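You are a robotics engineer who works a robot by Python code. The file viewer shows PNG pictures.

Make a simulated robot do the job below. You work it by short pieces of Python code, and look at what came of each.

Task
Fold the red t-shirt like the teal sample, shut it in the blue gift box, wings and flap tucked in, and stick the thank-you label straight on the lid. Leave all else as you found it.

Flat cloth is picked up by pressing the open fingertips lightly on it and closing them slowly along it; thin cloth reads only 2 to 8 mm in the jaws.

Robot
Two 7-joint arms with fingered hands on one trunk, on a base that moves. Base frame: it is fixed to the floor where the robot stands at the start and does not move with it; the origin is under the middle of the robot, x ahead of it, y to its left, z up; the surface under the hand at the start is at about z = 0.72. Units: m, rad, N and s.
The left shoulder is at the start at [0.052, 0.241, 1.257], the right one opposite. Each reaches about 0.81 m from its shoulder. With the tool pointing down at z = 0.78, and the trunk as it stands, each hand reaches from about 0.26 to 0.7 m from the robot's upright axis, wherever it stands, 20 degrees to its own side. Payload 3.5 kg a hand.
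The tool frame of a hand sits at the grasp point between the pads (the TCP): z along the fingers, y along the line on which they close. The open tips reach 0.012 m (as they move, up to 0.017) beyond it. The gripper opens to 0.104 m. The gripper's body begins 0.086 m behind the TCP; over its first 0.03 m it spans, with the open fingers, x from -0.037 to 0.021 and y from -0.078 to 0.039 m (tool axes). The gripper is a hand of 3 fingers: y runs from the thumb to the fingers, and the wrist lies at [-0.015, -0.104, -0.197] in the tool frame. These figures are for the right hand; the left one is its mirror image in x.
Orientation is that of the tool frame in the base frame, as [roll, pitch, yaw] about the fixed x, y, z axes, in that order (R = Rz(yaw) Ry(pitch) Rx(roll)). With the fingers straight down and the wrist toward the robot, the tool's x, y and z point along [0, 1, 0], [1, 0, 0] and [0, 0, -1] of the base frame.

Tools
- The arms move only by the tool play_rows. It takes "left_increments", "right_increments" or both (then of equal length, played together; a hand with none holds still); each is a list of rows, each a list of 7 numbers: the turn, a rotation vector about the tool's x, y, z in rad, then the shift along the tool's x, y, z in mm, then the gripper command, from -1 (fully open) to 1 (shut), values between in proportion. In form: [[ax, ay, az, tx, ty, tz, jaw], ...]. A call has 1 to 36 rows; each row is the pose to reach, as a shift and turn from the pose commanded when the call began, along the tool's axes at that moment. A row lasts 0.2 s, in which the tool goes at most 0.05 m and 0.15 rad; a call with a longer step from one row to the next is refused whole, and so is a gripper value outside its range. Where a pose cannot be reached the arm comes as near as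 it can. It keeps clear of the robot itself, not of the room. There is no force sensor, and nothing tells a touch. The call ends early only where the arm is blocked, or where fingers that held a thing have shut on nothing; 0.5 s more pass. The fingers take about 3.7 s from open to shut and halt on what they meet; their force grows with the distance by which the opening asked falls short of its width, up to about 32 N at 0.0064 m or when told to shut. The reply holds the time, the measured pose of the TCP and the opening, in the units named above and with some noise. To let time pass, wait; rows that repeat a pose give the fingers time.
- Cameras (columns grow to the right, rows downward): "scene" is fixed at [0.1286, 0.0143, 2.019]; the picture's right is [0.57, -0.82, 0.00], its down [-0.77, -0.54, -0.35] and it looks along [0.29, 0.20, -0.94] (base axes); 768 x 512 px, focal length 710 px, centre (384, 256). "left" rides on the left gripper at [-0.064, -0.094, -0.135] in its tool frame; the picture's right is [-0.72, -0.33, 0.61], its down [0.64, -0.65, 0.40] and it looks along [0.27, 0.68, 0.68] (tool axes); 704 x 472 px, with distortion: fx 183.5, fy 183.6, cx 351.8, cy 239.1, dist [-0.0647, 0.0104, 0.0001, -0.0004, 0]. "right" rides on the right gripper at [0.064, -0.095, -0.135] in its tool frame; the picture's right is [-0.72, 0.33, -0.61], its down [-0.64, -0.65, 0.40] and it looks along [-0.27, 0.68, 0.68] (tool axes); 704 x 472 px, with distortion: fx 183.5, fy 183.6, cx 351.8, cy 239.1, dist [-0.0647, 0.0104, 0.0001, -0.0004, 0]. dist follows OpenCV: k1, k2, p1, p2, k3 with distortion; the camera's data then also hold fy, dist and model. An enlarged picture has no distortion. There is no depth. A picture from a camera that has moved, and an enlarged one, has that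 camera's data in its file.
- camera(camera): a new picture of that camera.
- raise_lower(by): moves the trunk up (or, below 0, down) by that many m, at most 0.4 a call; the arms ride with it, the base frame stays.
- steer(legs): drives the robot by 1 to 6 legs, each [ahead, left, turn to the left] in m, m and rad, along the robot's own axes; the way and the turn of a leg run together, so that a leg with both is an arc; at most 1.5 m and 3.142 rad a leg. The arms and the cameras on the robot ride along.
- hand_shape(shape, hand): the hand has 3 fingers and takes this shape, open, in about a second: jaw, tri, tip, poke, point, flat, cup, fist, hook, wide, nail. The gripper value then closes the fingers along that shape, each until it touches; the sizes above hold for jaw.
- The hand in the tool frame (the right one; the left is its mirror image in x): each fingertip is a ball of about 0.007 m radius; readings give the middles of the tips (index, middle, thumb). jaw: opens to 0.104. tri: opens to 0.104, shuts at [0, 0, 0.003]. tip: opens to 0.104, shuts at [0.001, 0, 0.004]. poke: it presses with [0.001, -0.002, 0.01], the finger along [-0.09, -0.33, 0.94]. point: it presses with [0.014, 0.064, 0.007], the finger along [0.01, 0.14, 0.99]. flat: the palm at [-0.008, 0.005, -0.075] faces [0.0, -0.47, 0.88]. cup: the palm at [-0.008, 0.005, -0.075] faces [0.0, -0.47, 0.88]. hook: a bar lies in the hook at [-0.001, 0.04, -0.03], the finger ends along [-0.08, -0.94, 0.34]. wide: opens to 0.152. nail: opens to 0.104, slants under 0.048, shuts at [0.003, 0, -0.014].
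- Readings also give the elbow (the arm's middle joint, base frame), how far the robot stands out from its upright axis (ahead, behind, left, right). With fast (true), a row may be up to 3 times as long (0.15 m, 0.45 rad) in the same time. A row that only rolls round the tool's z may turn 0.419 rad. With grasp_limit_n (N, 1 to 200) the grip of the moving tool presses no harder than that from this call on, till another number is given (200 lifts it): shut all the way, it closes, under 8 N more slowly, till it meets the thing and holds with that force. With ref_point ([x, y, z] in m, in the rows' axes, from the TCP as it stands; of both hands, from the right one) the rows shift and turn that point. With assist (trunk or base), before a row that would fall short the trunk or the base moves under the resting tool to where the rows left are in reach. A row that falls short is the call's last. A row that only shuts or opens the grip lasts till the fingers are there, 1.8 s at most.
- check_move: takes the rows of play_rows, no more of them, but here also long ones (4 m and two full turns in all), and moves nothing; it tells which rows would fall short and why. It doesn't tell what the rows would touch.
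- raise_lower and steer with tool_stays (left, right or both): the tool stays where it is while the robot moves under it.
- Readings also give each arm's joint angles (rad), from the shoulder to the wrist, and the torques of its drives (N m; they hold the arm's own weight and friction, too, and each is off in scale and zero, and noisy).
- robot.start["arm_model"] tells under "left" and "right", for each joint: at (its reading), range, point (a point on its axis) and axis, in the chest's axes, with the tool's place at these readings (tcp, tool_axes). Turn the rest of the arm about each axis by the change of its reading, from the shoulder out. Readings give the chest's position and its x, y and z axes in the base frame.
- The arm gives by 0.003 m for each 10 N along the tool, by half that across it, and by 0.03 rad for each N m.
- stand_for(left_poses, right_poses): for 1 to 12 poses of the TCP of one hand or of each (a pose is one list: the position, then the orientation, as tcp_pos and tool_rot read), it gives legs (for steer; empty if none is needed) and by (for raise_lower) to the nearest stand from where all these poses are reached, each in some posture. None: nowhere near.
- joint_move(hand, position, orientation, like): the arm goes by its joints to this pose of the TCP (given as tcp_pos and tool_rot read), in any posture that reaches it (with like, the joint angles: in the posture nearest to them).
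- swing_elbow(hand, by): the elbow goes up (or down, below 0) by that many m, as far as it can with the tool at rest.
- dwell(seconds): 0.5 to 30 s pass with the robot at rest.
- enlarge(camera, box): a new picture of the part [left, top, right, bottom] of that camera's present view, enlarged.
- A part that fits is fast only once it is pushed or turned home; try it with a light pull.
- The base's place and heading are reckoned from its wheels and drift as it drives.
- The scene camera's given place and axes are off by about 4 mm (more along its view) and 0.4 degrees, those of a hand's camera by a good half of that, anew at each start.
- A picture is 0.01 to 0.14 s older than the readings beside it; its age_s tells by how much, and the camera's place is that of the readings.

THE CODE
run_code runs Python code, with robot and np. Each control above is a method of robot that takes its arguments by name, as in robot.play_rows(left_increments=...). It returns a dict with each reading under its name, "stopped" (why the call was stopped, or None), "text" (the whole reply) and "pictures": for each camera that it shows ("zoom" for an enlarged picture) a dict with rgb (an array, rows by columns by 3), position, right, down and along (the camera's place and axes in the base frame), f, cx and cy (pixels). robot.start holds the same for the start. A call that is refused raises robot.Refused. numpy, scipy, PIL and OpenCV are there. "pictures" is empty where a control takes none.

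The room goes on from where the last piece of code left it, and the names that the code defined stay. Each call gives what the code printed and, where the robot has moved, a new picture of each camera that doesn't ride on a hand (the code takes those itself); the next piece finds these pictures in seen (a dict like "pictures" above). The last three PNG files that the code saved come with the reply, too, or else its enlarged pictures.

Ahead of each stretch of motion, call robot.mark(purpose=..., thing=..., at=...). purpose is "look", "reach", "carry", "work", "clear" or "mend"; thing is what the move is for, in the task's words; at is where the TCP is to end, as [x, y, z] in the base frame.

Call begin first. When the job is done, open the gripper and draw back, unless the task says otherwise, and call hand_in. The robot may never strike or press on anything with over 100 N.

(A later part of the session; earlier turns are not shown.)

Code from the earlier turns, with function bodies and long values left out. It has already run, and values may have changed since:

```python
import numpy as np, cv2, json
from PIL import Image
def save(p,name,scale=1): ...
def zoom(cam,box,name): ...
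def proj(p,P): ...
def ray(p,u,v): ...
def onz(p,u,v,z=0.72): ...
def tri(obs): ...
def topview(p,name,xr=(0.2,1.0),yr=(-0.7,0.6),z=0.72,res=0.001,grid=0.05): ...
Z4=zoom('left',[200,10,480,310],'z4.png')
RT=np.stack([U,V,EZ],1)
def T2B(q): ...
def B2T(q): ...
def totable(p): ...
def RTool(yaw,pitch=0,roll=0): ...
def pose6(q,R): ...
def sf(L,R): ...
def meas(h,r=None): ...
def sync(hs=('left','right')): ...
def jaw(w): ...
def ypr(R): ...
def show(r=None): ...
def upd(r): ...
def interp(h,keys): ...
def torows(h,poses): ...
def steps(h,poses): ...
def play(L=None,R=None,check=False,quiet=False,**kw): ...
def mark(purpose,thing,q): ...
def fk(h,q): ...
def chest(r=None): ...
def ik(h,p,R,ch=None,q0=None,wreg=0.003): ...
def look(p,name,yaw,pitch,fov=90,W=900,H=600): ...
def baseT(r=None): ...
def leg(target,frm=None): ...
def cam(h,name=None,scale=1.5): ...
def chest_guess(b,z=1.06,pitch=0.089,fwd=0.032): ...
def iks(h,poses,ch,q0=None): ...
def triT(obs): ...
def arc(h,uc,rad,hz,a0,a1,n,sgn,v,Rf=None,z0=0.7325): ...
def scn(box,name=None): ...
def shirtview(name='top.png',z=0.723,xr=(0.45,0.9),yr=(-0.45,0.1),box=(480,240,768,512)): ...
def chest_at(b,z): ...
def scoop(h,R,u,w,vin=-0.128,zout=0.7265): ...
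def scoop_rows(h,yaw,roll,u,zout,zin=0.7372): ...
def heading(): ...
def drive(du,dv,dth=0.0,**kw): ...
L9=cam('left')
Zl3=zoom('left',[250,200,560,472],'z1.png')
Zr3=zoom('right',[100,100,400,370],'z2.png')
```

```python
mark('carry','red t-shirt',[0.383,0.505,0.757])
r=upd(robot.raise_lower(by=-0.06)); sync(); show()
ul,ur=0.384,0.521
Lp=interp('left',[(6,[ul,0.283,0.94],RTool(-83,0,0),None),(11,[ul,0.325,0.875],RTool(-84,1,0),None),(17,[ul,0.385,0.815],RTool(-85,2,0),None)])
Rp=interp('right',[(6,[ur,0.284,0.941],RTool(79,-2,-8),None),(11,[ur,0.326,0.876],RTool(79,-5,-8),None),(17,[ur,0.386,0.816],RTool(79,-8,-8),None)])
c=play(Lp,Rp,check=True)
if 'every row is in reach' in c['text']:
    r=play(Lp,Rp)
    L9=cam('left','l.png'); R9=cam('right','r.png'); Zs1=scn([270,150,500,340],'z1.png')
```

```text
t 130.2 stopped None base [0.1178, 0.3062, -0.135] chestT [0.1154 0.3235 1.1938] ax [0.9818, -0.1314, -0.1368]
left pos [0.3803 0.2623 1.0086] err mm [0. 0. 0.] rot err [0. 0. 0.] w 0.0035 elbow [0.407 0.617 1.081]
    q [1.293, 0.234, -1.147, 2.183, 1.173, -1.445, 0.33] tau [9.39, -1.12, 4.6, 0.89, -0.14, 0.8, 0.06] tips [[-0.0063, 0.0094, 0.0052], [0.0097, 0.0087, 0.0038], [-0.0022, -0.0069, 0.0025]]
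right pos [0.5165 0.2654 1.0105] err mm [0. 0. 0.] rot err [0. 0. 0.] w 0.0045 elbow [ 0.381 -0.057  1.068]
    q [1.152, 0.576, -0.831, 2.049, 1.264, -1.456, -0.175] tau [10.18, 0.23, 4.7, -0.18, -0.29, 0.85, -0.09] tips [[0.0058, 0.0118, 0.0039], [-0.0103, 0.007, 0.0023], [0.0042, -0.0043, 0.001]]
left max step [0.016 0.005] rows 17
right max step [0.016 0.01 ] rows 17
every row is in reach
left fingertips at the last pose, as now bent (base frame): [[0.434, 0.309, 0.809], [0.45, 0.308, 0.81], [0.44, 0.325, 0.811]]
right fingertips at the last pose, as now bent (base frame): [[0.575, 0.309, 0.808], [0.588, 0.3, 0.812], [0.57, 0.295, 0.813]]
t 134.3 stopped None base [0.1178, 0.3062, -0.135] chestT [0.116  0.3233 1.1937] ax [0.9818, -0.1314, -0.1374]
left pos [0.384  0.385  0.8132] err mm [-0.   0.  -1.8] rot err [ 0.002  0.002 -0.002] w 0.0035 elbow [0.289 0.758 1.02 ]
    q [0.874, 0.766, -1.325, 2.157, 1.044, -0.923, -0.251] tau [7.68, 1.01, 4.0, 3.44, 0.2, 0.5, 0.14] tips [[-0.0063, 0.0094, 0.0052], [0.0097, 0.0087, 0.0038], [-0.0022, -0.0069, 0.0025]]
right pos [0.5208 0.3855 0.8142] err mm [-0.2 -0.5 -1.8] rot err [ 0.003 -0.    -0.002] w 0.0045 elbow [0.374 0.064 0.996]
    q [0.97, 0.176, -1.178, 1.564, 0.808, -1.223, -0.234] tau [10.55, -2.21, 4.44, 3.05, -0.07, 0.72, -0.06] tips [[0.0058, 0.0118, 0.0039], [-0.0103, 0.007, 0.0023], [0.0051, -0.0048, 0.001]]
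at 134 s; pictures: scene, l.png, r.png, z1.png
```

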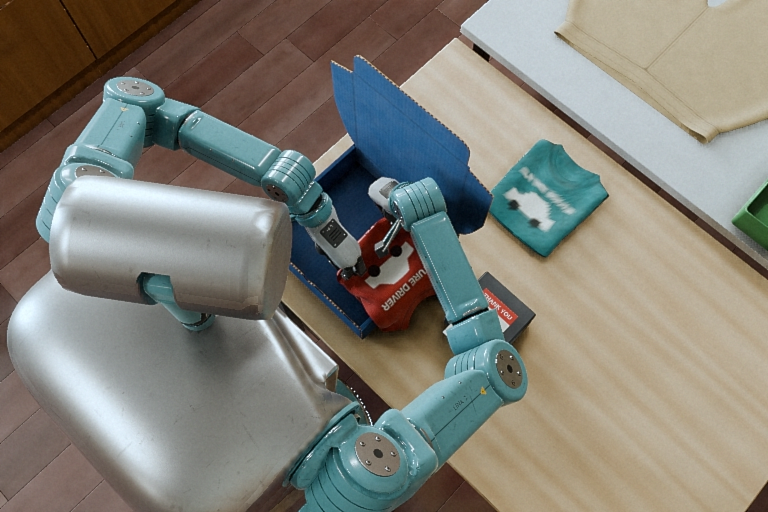

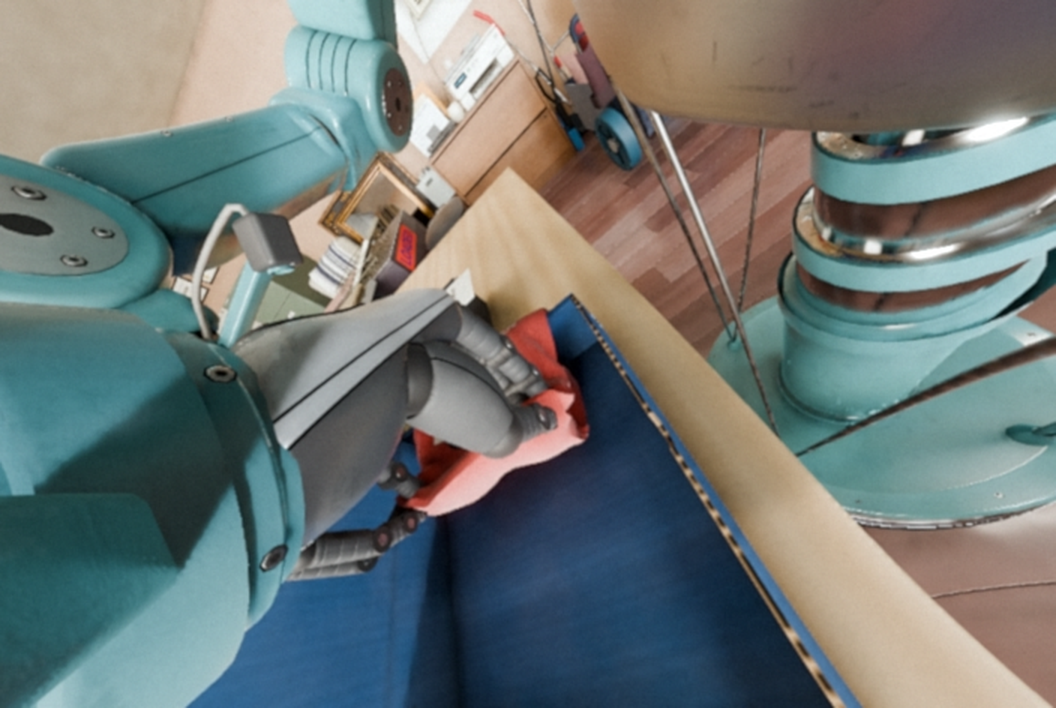

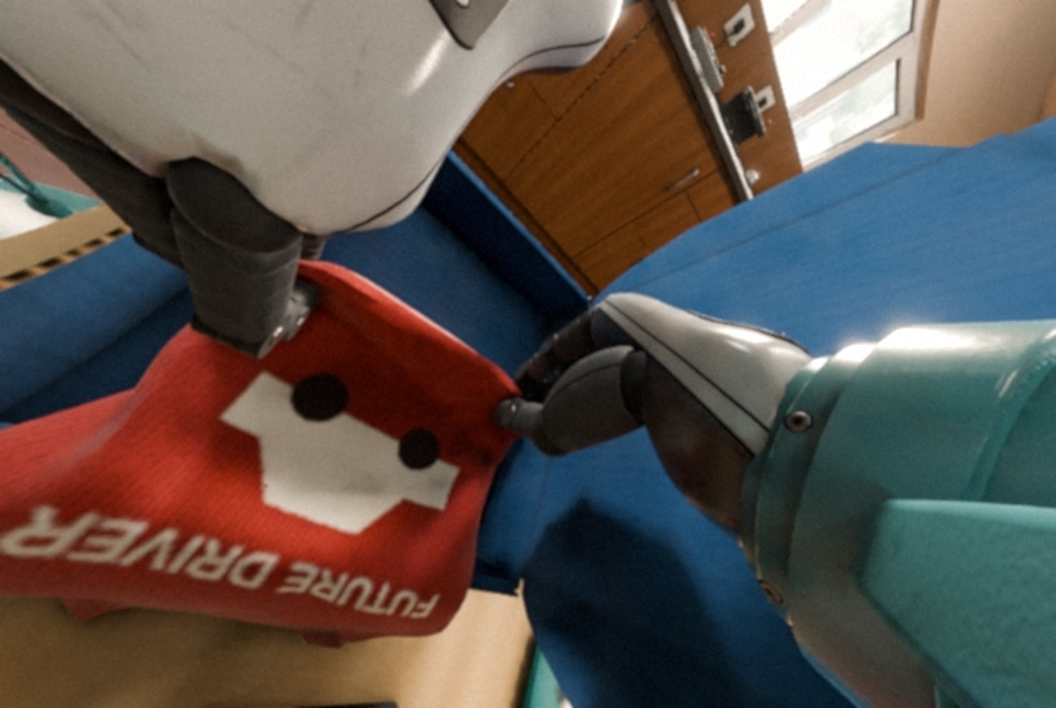

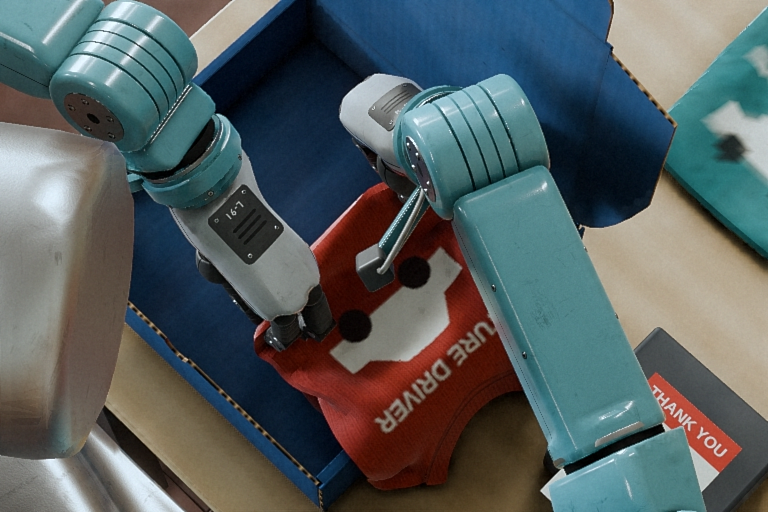

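```python
Lp=interp('left',[(6,[ul,0.44,0.782],RTool(-85,1,0),None),(13,[ul,0.497,0.773],RTool(-85,-2,0),None)])
Rp=interp('right',[(6,[ur,0.441,0.782],RTool(78,-9,-8),None),(13,[ur,0.498,0.773],RTool(76,-10,-9),None)])
c=play(Lp,Rp,check=True)
if 'every row is in reach' in c['text']:
    r=play(Lp,Rp)
    L9=cam('left','l.png'); R9=cam('right','r.png'); Zs1=scn([270,150,500,340],'z1.png')
```

```text
left max step [0.012 0.007] rows 13
right max step [0.012 0.006] rows 13
every row is in reach
left fingertips at the last pose, as now bent (base frame): [[0.451, 0.42, 0.766], [0.467, 0.419, 0.767], [0.458, 0.436, 0.77]]
right fingertips at the last pose, as now bent (base frame): [[0.594, 0.42, 0.765], [0.606, 0.41, 0.769], [0.588, 0.405, 0.771]]
t 138.0 stopped None base [0.1178, 0.3062, -0.135] chestT [0.1157 0.3235 1.1949] ax [0.9819, -0.1314, -0.1364]
left pos [0.384  0.496  0.7716] err mm [ 0.  -1.  -1.4] rot err [-0.    -0.    -0.003] w 0.0035 elbow [0.239 0.814 1.06 ]
    q [0.826, 1.04, -1.349, 2.084, 1.258, -0.778, -0.607] tau [6.37, 3.4, 3.81, 2.97, 0.28, 0.29, 0.15] tips [[-0.0063, 0.0094, 0.0052], [0.0097, 0.0087, 0.0038], [-0.0022, -0.0069, 0.0025]]
right pos [0.5211 0.4981 0.7713] err mm [ 0.1  0.1 -1.7] rot err [-0.005  0.004 -0.003] w 0.0045 elbow [0.381 0.18  1.034]
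    q [1.117, -0.209, -1.47, 1.007, 0.859, -0.96, -0.101] tau [11.19, -4.48, 3.71, 1.95, -0.16, 0.62, -0.07] tips [[0.0058, 0.0118, 0.0039], [-0.0103, 0.007, 0.0023], [0.0051, -0.0048, 0.001]]
at 139 s; pictures: scene, l.png, r.png, z1.png
```

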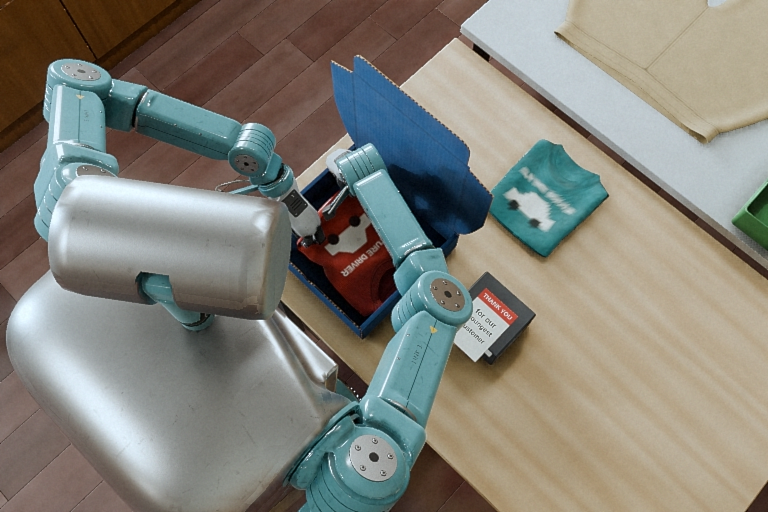

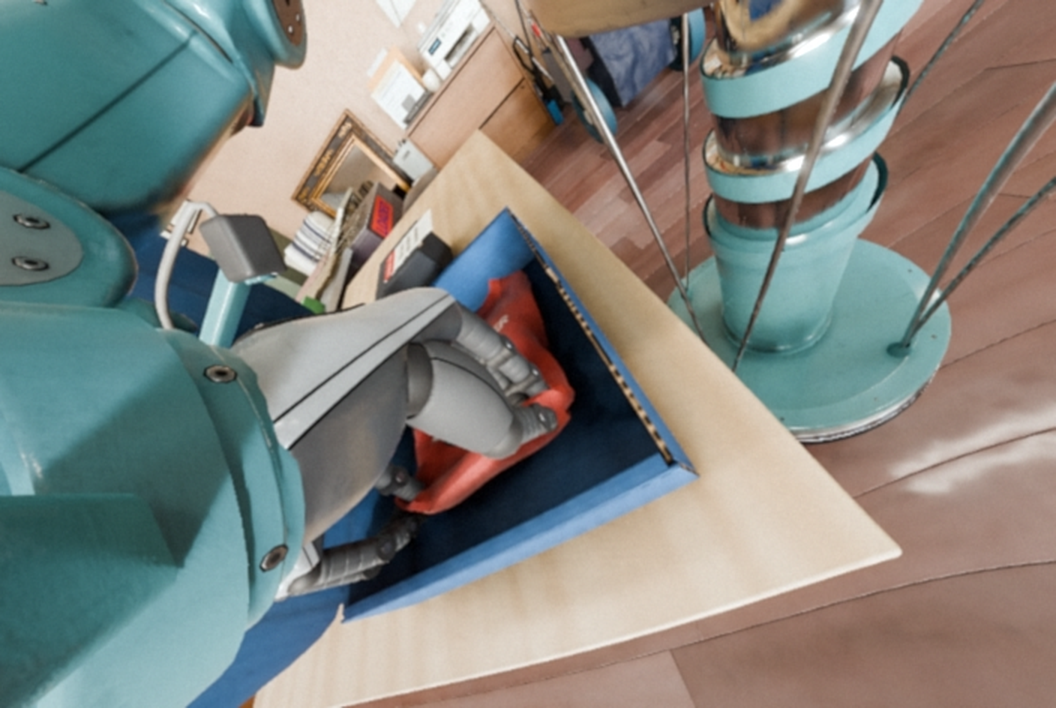

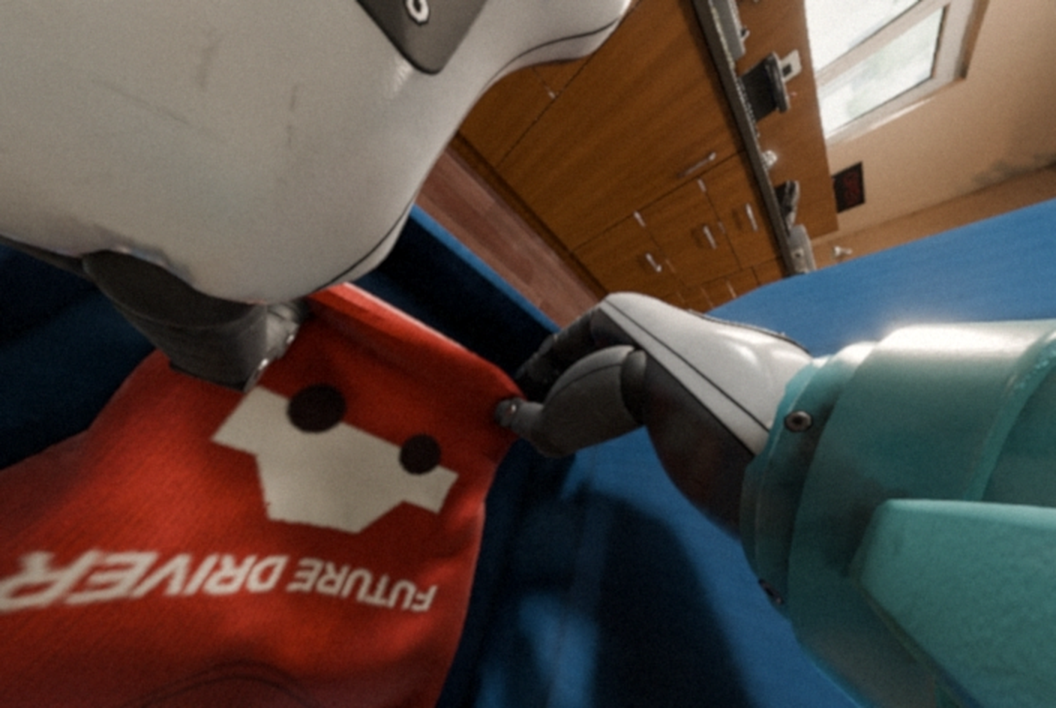

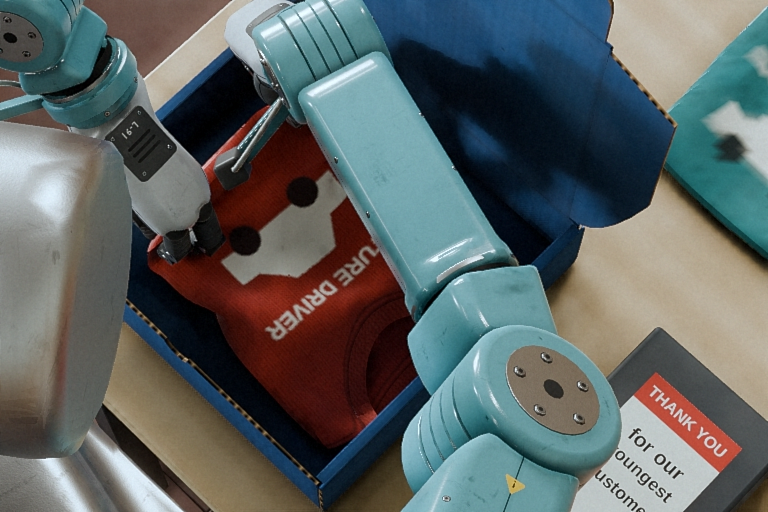

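```python
Zl3=zoom('left',[290,150,420,330],'z1.png'); Zl4=zoom('left',[170,260,420,430],'z2.png')
print(B2T(L9['position']))
for z in (0.785,0.80,0.815,0.83): print(z,'thumb',B2T(onz(L9,495/1.5,458/1.5,z)),'R finger',B2T(onz(L9,365/1.5,578/1.5,z)))
print('left wall inner',B2T(onz(L9,660/1.5,455/1.5,0.785)),B2T(onz(L9,350/1.5,602/1.5,0.785)),'outer',B2T(onz(L9,672/1.5,467/1.5,0.785)),B2T(onz(L9,344/1.5,612/1.5,0.785)))
```

```text
[0.3124 0.5795 0.9108]
0.785 thumb [0.4146 0.5138 0.785 ] R finger [0.561  0.5413 0.785 ]
0.8 thumb [0.4024 0.5216 0.8   ] R finger [0.5313 0.5459 0.8   ]
0.815 thumb [0.3902 0.5294 0.815 ] R finger [0.5017 0.5504 0.815 ]
0.83 thumb [0.378  0.5373 0.83  ] R finger [0.472 0.555 0.83 ]
left wall inner [0.3306 0.5535 0.785 ] [0.582  0.5522 0.785 ] outer [0.3289 0.5595 0.785 ] [0.5904 0.5568 0.785 ]
at 143 s; pictures: z1.png, z2.png
```

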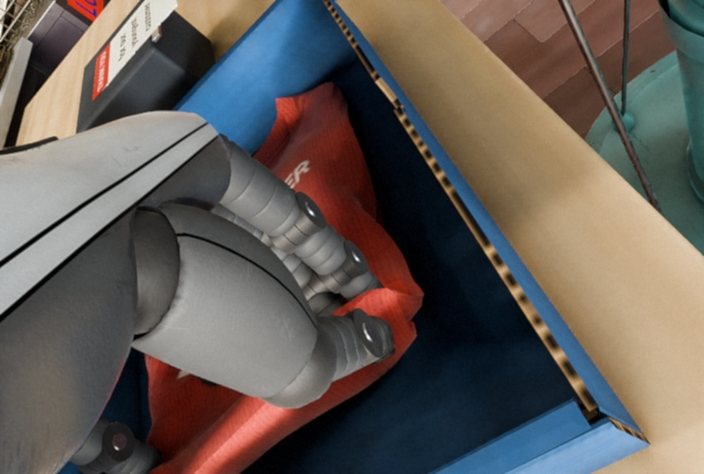

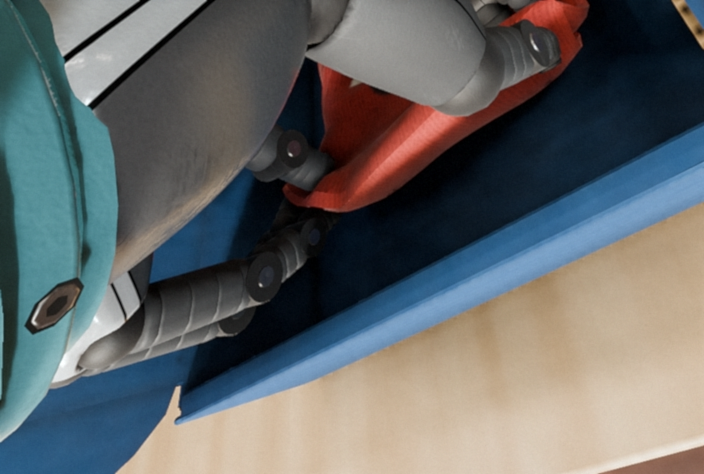

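```python
Lp=interp('left',[(4,[ul,0.510,0.764],RTool(-85,-3,0),None)]); Rp=interp('right',[(4,[ur,0.510,0.764],RTool(77,5,-8),None)])
c=play(Lp,Rp,check=True)
if 'every row is in reach' in c['text']:
    r=play(Lp,Rp,quiet=True)
    mark('clear','red t-shirt',[0.37,0.50,0.87])
    Lp=interp('left',[(5,[ul,0.508,0.766],None,jaw(0.024)),(8,[ul,0.514,0.795],None,None),(13,[0.37,0.52,0.87],RTool(-80,0,0),None)])
    Rp=interp('right',[(5,[ur,0.507,0.766],None,jaw(0.024)),(8,[ur,0.511,0.795],None,None),(13,[0.495,0.45,0.875],RTool(70,0,-8),None)])
    r=play(Lp,Rp)
    L9=cam('left','l.png'); R9=cam('right','r.png'); Zs1=scn([270,150,500,340],'z1.png')
```

```text
left max step [0.004 0.004] rows 4
right max step [0.004 0.066] rows 4
every row is in reach
left fingertips at the last pose, as now bent (base frame): [[0.453, 0.433, 0.757], [0.469, 0.432, 0.758], [0.46, 0.449, 0.761]]
right fingertips at the last pose, as now bent (base frame): [[0.596, 0.433, 0.759], [0.608, 0.422, 0.762], [0.59, 0.417, 0.76]]
t 151.7 stopped None base [0.1178, 0.3062, -0.135] chestT [0.1157 0.3236 1.1951] ax [0.9819, -0.1314, -0.1363]
left pos [0.3697 0.5188 0.8682] err mm [-0.3 -1.2 -1.8] rot err [ 0.002 -0.005  0.003] w 0.0224 elbow [0.207 0.847 1.118]
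    q [0.911, 1.274, -1.225, 2.351, 1.408, -0.838, -0.485] tau [5.74, 4.07, 4.18, 1.74, 0.31, 0.44, 0.02] tips [[-0.0065, 0.0191, 0.0036], [0.0116, 0.0195, 0.0037], [0.0011, -0.0198, 0.0033]]
right pos [0.4955 0.4498 0.8733] err mm [ 0.5 -0.2 -1.7] rot err [-0.005  0.004  0.001] w 0.0211 elbow [0.413 0.077 1.058]
    q [1.236, 0.14, -1.461, 1.698, 0.773, -1.084, 0.34] tau [11.56, -3.01, 5.08, 1.63, -0.14, 0.55, -0.12] tips [[0.0055, 0.0197, 0.0045], [-0.0108, 0.0181, 0.0041], [0.0, -0.0198, 0.0032]]
at 152 s; pictures: scene, l.png, r.png, z1.png
```

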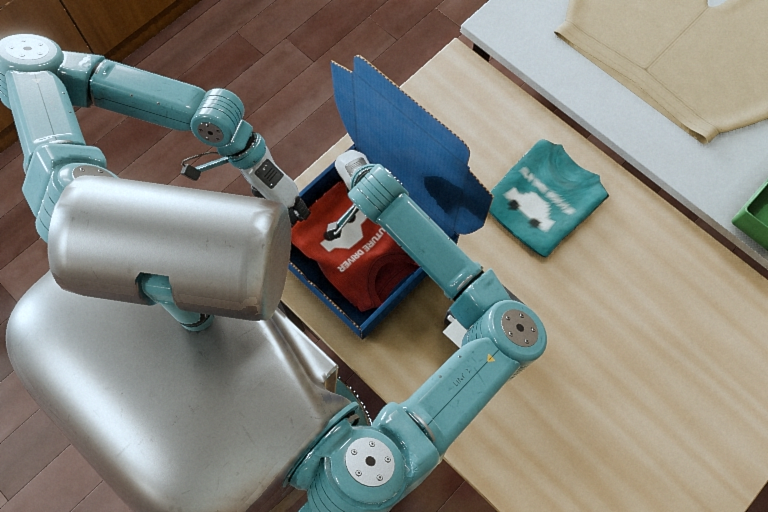

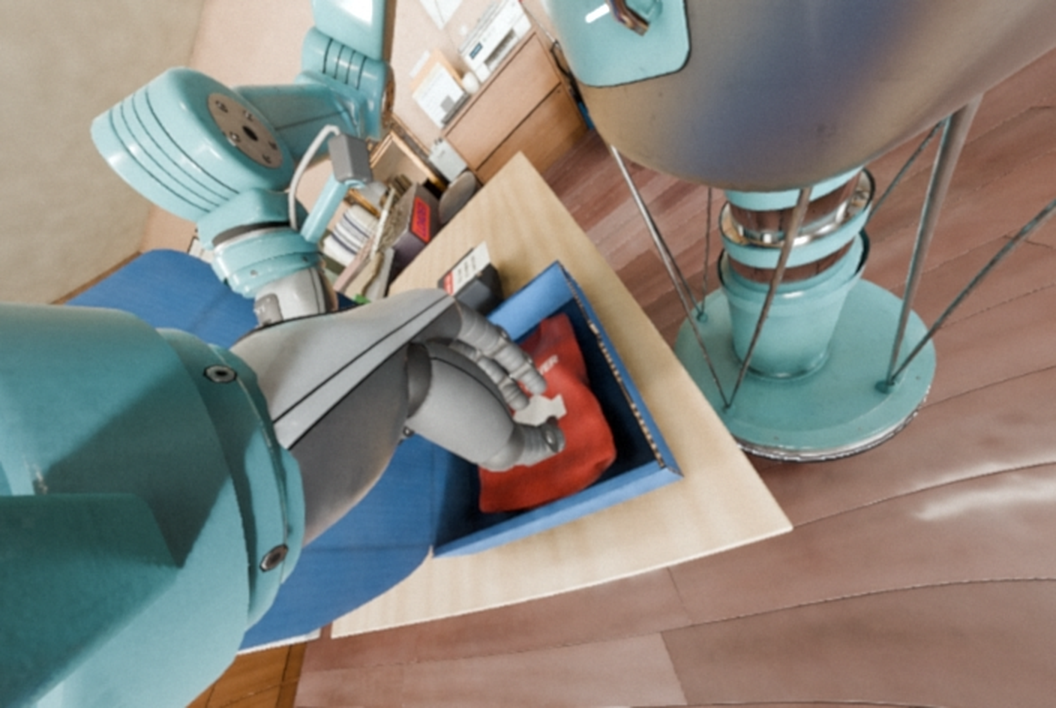

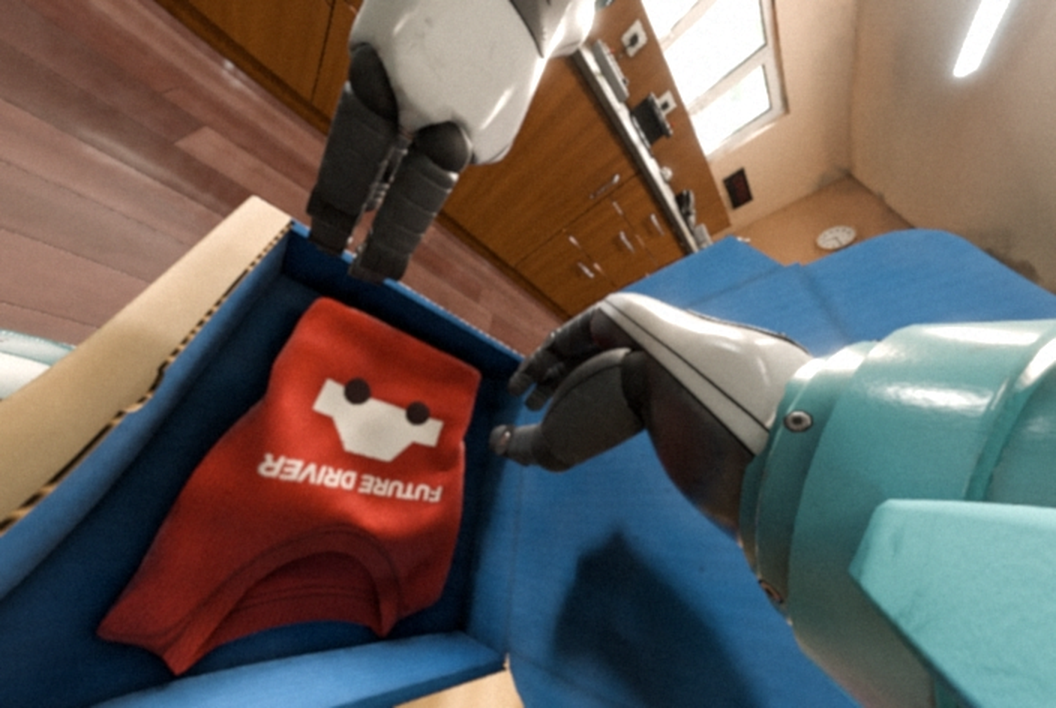

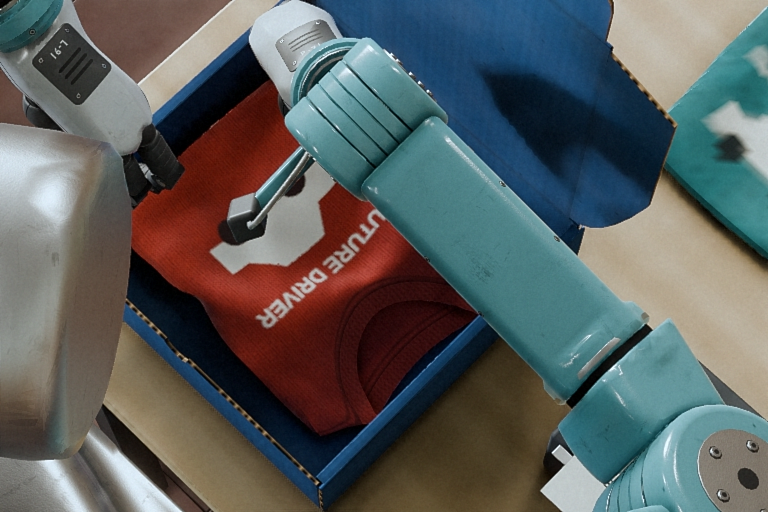

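```python
topview(totable(R9),'top.png',xr=(0.30,0.62),yr=(0.26,0.60),res=0.0005,z=0.735,grid=0.025)
Zr3=zoom('right',[400,130,704,260],'z1.png'); Zs2=scn([300,40,520,250],'z2.png')
```

```text
at 152 s; pictures: top.png, z1.png, z2.png
```

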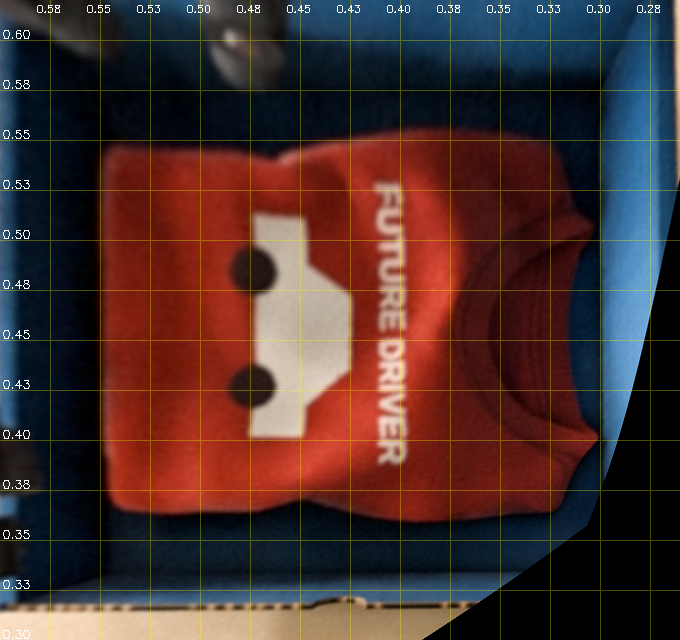

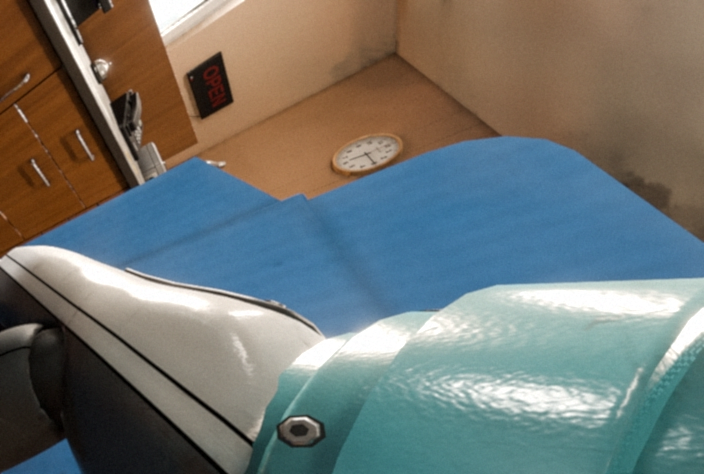

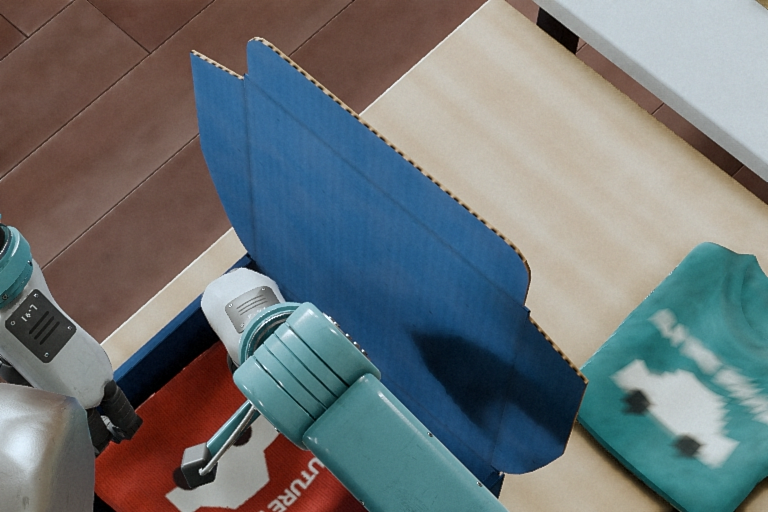

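```python
Zl3=zoom('left',[290,190,450,370],'z1.png'); Zr3=zoom('right',[40,170,360,470],'z2.png')
```

```text
at 152 s; pictures: z1.png, z2.png
```

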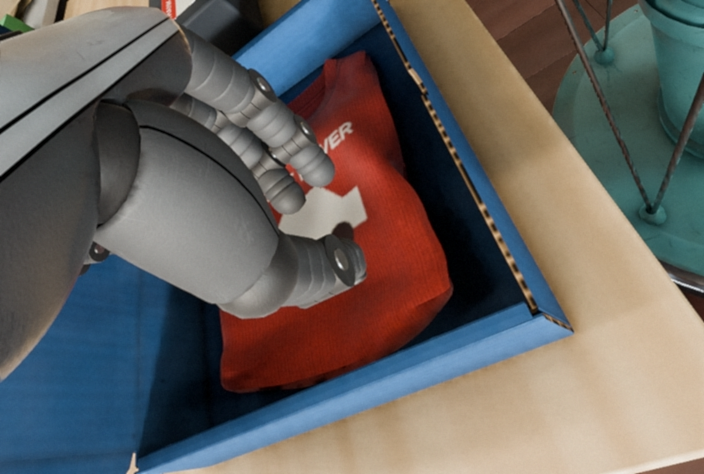

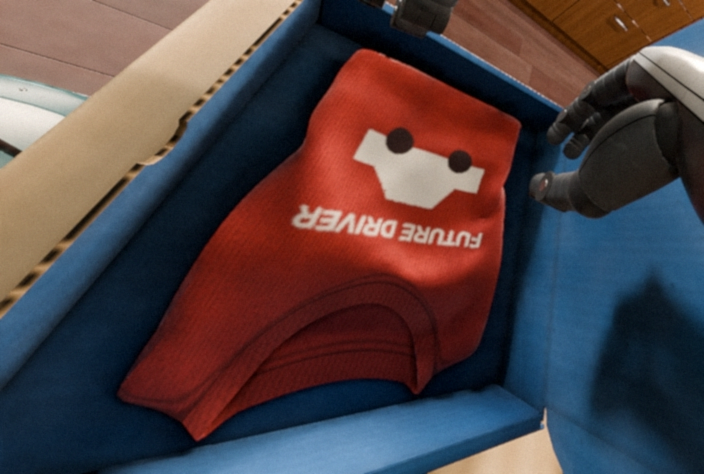

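```python
for n,a,b in (('collar tip',(326,60),(197,440)),('shoulder',(366,51),(118,394)),('car corner',(367,218),(370,129)),('car corner2',(357,186),(353,158)),('R',(353,123),(301,205)),('fold far',(222,388),(520,123)),('fold near',(447,300),(360,49))):
    print(n,triT([(Zl3,*a),(Zr3,*b)]))
a=topview(totable(Zl3),None,xr=(0.30,0.62),yr=(0.26,0.60),res=0.0005,z=0.74,grid=0.025)
b=topview(totable(Zr3),None,xr=(0.30,0.62),yr=(0.26,0.60),res=0.0005,z=0.74,grid=0.025)
Image.fromarray(np.hstack([a,b])).save('top.png')
```

```text
collar tip (array([0.4009, 0.3002, 0.7331]), [[-0.4, 0.4], [-1.7, 0.9]])
shoulder (array([0.3646, 0.3211, 0.7335]), [[-0.8, 1.1], [-4.6, 1.8]])
car corner (array([0.4013, 0.4681, 0.7548]), [[-0.6, 0.5], [-0.8, 0.0]])
car corner2 (array([0.4008, 0.4439, 0.755 ]), [[-0.4, 0.3], [-0.5, 0.0]])
R (array([0.386 , 0.4064, 0.7665]), [[-2.6, 2.7], [-6.2, 0.9]])
fold far (array([0.5307, 0.5297, 0.7623]), [[2.0, -1.2], [1.2, -0.2]])
fold near (array([0.3703, 0.5309, 0.7536]), [[2.7, -2.8], [3.1, 0.3]])
at 152 s; pictures: top.png
```

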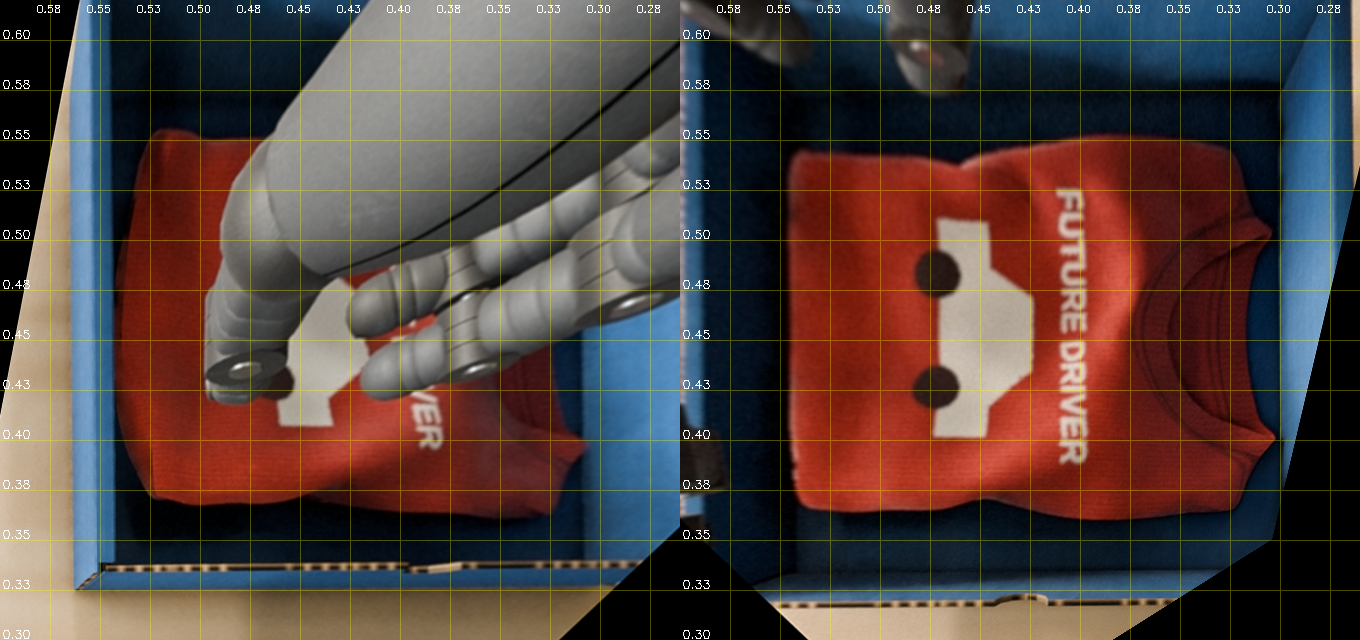

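```python
def planeview(p,name,origin,ex,ey,xr,yr,res=0.0005,grid=0.025):
    """rectify on a plane given in the table frame; ex to the picture's right, ey up"""
    xs=np.arange(xr[0],xr[1],res); ys=np.arange(yr[1],yr[0],-res); X,Y=np.meshgrid(xs,ys)
    P=np.asarray(origin)+X.reshape(-1,1)*np.asarray(ex)+Y.reshape(-1,1)*np.asarray(ey)
    uv=proj(p,P@RT.T).astype(np.float32)
    im=cv2.remap(np.ascontiguousarray(p['rgb']).astype(np.uint8),uv[:,0].reshape(X.shape),uv[:,1].reshape(X.shape),cv2.INTER_CUBIC); ov=im.copy()
    for x in np.arange(np.ceil(xr[0]/grid)*grid,xr[1],grid):
        c=int(round((x-xr[0])/res)); cv2.line(ov,(c,0),(c,im.shape[0]),(255,255,0),1)
    for y in np.arange(np.ceil(yr[0]/grid)*grid,yr[1],grid):
        r_=int(round((yr[1]-y)/res)); cv2.line(ov,(0,r_),(im.shape[1],r_),(255,255,0),1)
    im=cv2.addWeighted(im,0.7,ov,0.3,0)
    for x in np.arange(np.ceil(xr[0]/grid)*grid,xr[1],grid): cv2.putText(im,'%.3f'%x,(int((x-xr[0])/res)-16,12),cv2.FONT_HERSHEY_SIMPLEX,0.33,(255,255,255),1)
    for y in np.arange(np.ceil(yr[0]/grid)*grid,yr[1],grid): cv2.putText(im,'%.3f'%y,(2,int((yr[1]-y)/res)-2),cv2.FONT_HERSHEY_SIMPLEX,0.33,(255,255,255),1)
    if name: Image.fromarray(im).save(name)
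    return im
a=planeview(Z4,None,[0.587,0,0],[0,-1,0],[0,0,1],(-0.63,-0.21),(0.75,1.13))
b=planeview(R9,None,[0.587,0,0],[0,-1,0],[0,0,1],(-0.63,-0.21),(0.75,1.13))
Image.fromarray(np.hstack([a,b])).save('lid.png')
def RW(h,phi,tau=15): return RTool(90+phi,0,-(90-tau)) if h=='right' else RTool(-90-phi,0,90-tau)
ch=chest_at([0.068,0.421,0],1.195)
iks('right',[([0.50,0.33,0.93],RTool(85,0,-35)),([0.56,0.22,0.975],RW('right',40)),([0.59,0.275,0.975],RW('right',35)),([0.57,0.285,0.975],RW('right',0)),([0.56,0.30,0.975],RW('right',-30)),([0.545,0.34,0.975],RW('right',20)),([0.46,0.32,0.92],RW('right',10))],ch)
iks('left',[([0.50,0.51,0.93],RTool(-85,0,35)),([0.56,0.62,0.975],RW('left',40)),([0.59,0.567,0.975],RW('left',35)),([0.57,0.557,0.975],RW('left',0)),([0.56,0.542,0.975],RW('left',-30)),([0.545,0.50,0.975],RW('left',20)),([0.46,0.52,0.92],RW('left',10))],ch)
```

```text
r [0.5  0.33 0.93] q [ 1.3   0.9  -1.51  2.37  0.61 -0.91 -0.02] e 0.000 0.000 elbow [ 0.33 -0.04  1.11]
r [0.56  0.22  0.975] q [ 1.43  1.25 -1.73  1.79 -0.08  0.76 -0.2 ] e 0.000 0.001 elbow [ 0.26 -0.1   1.15]
r [0.59  0.275 0.975] q [ 1.41  1.11 -1.7   1.83 -0.04  0.51 -0.19] e 0.000 0.000 elbow [ 0.29 -0.08  1.14]
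r [0.57  0.285 0.975] q [ 1.06  1.08 -1.47  2.31 -0.37 -0.59  0.1 ] e 0.000 0.001 elbow [ 0.28 -0.07  1.09]
r [0.56  0.3   0.975] q [ 0.93  0.63 -1.43  2.33 -0.46 -1.49 -0.03] e 0.000 0.000 elbow [0.33 0.02 1.01]
r [0.545 0.34  0.975] q [ 1.16  1.06 -1.54  2.24 -0.32 -0.21  0.03] e 0.000 0.001 elbow [ 0.29 -0.07  1.1 ]
r [0.46 0.32 0.92] q [ 0.75  1.11 -1.54  2.43 -0.83 -0.55  0.19] e 0.000 0.001 elbow [ 0.23 -0.08  1.06]
l [0.5  0.51 0.93] q [ 0.98  0.84 -1.15  2.37  0.66 -1.05 -0.24] e 0.000 0.000 elbow [0.31 0.87 1.05]
l [0.56  0.62  0.975] q [ 1.24  1.25 -1.5   1.79 -0.19  0.76 -0.11] e 0.000 0.001 elbow [0.25 0.94 1.14]
l [0.59  0.567 0.975] q [ 1.27  1.12 -1.52  1.83 -0.21  0.51 -0.04] e 0.000 0.000 elbow [0.28 0.92 1.13]
l [0.57  0.557 0.975] q [ 1.02  1.08 -1.42  2.31 -0.35 -0.58  0.06] e 0.000 0.001 elbow [0.27 0.91 1.09]
l [0.56  0.542 0.975] q [ 0.89  0.63 -1.38  2.33 -0.47 -1.47 -0.06] e 0.000 0.000 elbow [0.32 0.82 1.01]
l [0.545 0.5   0.975] q [ 1.15  1.05 -1.53  2.24 -0.29 -0.21 -0.  ] e 0.000 0.001 elbow [0.29 0.91 1.1 ]
l [0.46 0.52 0.92] q [ 0.73  1.1  -1.51  2.43 -0.82 -0.55  0.17] e 0.000 0.001 elbow [0.23 0.92 1.06]
at 152 s; pictures: lid.png
```

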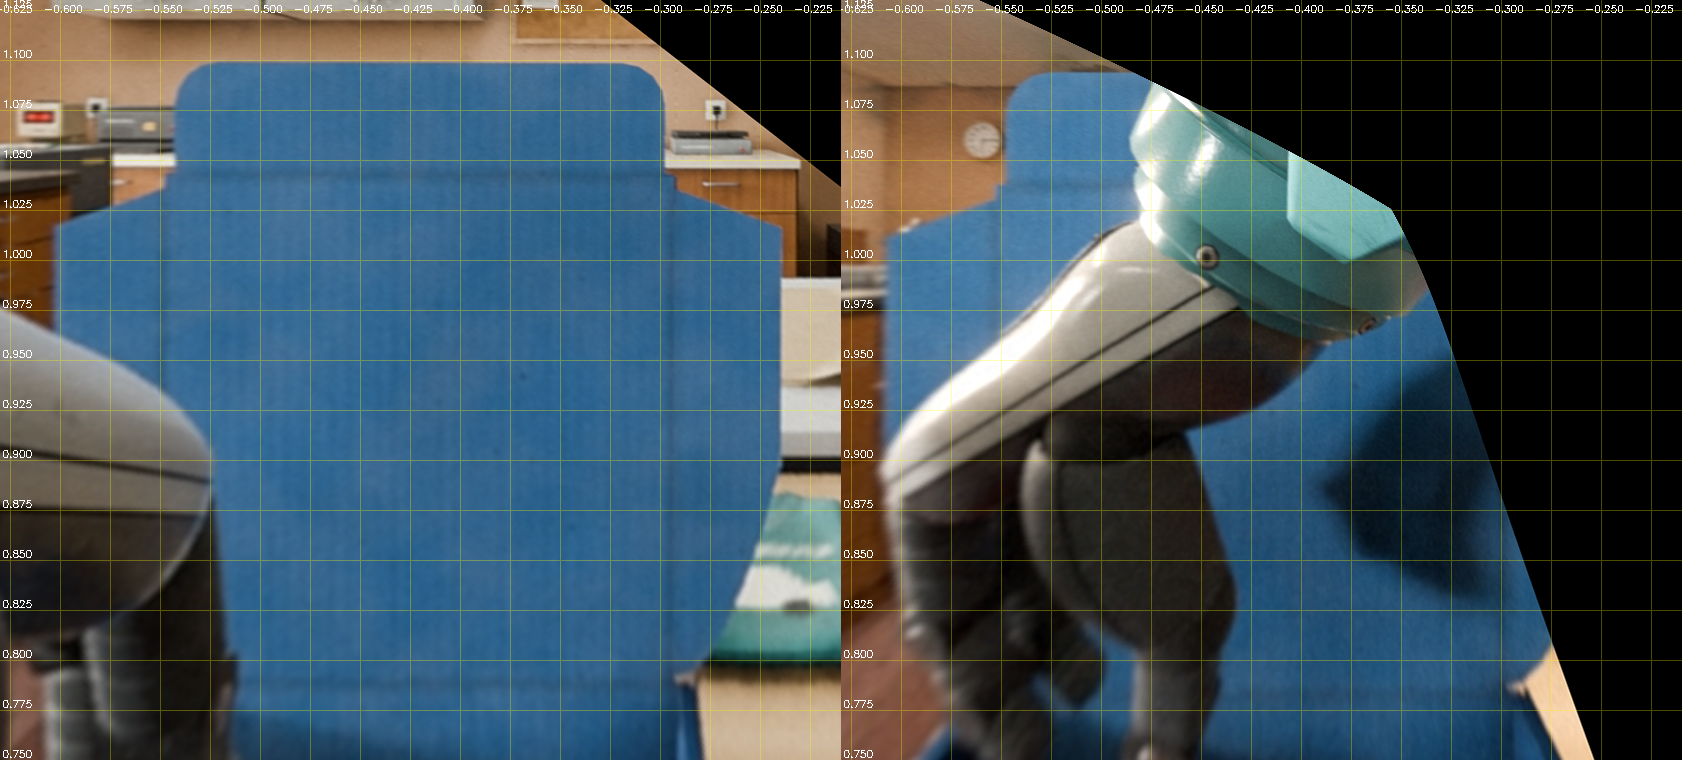

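```python
ch=chest(); print(ch[0])
iks('right',[([0.50,0.33,0.93],RTool(85,0,-35)),([0.56,0.22,0.975],RW('right',40)),([0.59,0.275,0.975],RW('right',35)),([0.57,0.285,0.975],RW('right',0)),([0.56,0.30,0.975],RW('right',-25)),([0.545,0.34,0.975],RW('right',20)),([0.46,0.32,0.92],RW('right',10))],ch)
iks('left',[([0.45,0.55,0.93],RTool(-85,0,35)),([0.56,0.62,0.975],RW('left',40)),([0.59,0.567,0.975],RW('left',35)),([0.57,0.557,0.975],RW('left',0)),([0.56,0.542,0.975],RW('left',-25)),([0.545,0.50,0.975],RW('left',20)),([0.46,0.52,0.92],RW('left',10))],ch)
```

```text
[0.1157 0.3236 1.1951]
r [0.5  0.33 0.93] q [ 1.32  0.56 -1.53  2.24  0.51 -1.11  0.14] e 0.000 0.000 elbow [ 0.4  -0.04  1.09]
r [0.56  0.22  0.975] q [ 1.43  1.1  -1.75  1.92 -0.03  0.45 -0.21] e 0.000 0.001 elbow [ 0.3  -0.17  1.14]
r [0.59  0.275 0.975] q [ 1.4   0.92 -1.69  1.89  0.01  0.23 -0.21] e 0.000 0.000 elbow [ 0.34 -0.13  1.13]
r [0.57  0.285 0.975] q [ 1.09  0.75 -1.5   2.26 -0.3  -0.87 -0.02] e 0.000 0.000 elbow [ 0.34 -0.1   1.06]
r [0.56  0.3   0.975] q [ 0.97  0.37 -1.47  2.16 -0.45 -1.53 -0.07] e 0.000 0.000 elbow [0.36 0.01 1.  ]
r [0.545 0.34  0.975] q [ 1.22  0.75 -1.61  2.19 -0.23 -0.49 -0.05] e 0.000 0.000 elbow [ 0.36 -0.1   1.08]
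r [0.46 0.32 0.92] q [ 0.86  0.74 -1.65  2.36 -0.63 -0.86 -0.02] e 0.000 0.000 elbow [ 0.31 -0.09  1.01]
l [0.45 0.55 0.93] q [ 0.91  1.45 -1.16  2.48  0.96 -0.57 -0.54] e 0.000 0.000 elbow [0.17 0.86 1.16]
l [0.56  0.62  0.975] q [ 1.24  1.28 -1.49  1.51 -0.17  1.1  -0.15] e 0.000 0.001 elbow [0.23 0.85 1.14]
l [0.59  0.567 0.975] q [ 1.26  1.2  -1.49  1.61 -0.17  0.84 -0.09] e 0.000 0.000 elbow [0.25 0.84 1.13]
l [0.57  0.557 0.975] q [ 0.73  1.3  -1.07  2.21 -0.48 -0.2   0.22] e 0.000 0.001 elbow [0.19 0.85 1.11]
l [0.56  0.542 0.975] q [ 0.71  1.02 -1.13  2.4  -0.38 -1.01 -0.01] e 0.000 0.000 elbow [0.23 0.81 1.05]
l [0.545 0.5   0.975] q [ 0.88  1.26 -1.19  2.14 -0.37  0.16  0.06] e 0.000 0.001 elbow [0.21 0.85 1.11]
l [0.46 0.52 0.92] q [ 0.63  1.4  -1.37  2.34 -1.54 -0.34  1.  ] e 0.000 0.003 elbow [0.16 0.86 1.13]
at 152 s; pictures: none, as the robot has not moved
```

```python
VC=0.4208
def mir(p): return np.array([p[0],2*VC-p[1],p[2]])
pr=np.array([0.535,0.258,0.965])
Rp=interp('right',[(7,[0.50,0.35,0.93],RTool(95,0,-42),None),(14,pr,RW('right',30),jaw(0.05))])
Lp=interp('left',[(7,[0.45,0.565,0.93],RTool(-100,0,38),None),(14,mir(pr),RW('left',30),jaw(0.05))])
c=play(Lp,Rp,check=True)
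if 'every row is in reach' in c['text']:
    mark('reach','wings of the blue gift box',pr)
    r=play(Lp,Rp)
    L10=cam('left','l.png'); R10=cam('right','r.png'); Zs1=scn([240,40,560,300],'z1.png')
```

```text
left max step [0.017 0.107] rows 14
right max step [0.017 0.105] rows 14
every row is in reach
left fingertips at the last pose, as now bent (base frame): [[0.611, 0.474, 0.956], [0.615, 0.471, 0.973], [0.636, 0.503, 0.963]]
right fingertips at the last pose, as now bent (base frame): [[0.565, 0.187, 0.957], [0.569, 0.189, 0.973], [0.58, 0.151, 0.963]]
t 155.0 stopped None base [0.1178, 0.3062, -0.135] chestT [0.1158 0.3236 1.1945] ax [0.9819, -0.1313, -0.1367]
left pos [0.5344 0.5833 0.9628] err mm [-0.6 -0.3 -2.2] rot err [-0.    -0.002 -0.   ] w 0.0478 elbow [0.163 0.846 1.086]
    q [0.281, 1.236, -0.44, 1.855, 2.608, -0.782, -3.007] tau [5.15, 8.72, 5.26, 2.17, 0.67, 0.08, 0.02] tips [[-0.0063, 0.0321, 0.0042], [0.0107, 0.0316, 0.0038], [0.0, -0.0315, 0.0033]]
right pos [0.5351 0.2578 0.9638] err mm [ 0.1 -0.2 -1.2] rot err [-0.001  0.004 -0.002] w 0.0483 elbow [ 0.296 -0.163  1.104]
    q [1.168, 1.066, -1.545, 2.15, -0.03, 0.028, -0.286] tau [7.49, 1.76, 4.67, 1.67, 0.09, 0.39, -0.06] tips [[0.0052, 0.0323, 0.0044], [-0.0104, 0.0326, 0.0039], [0.0005, -0.0323, 0.0029]]
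at 155 s; pictures: scene, l.png, r.png, z1.png
```

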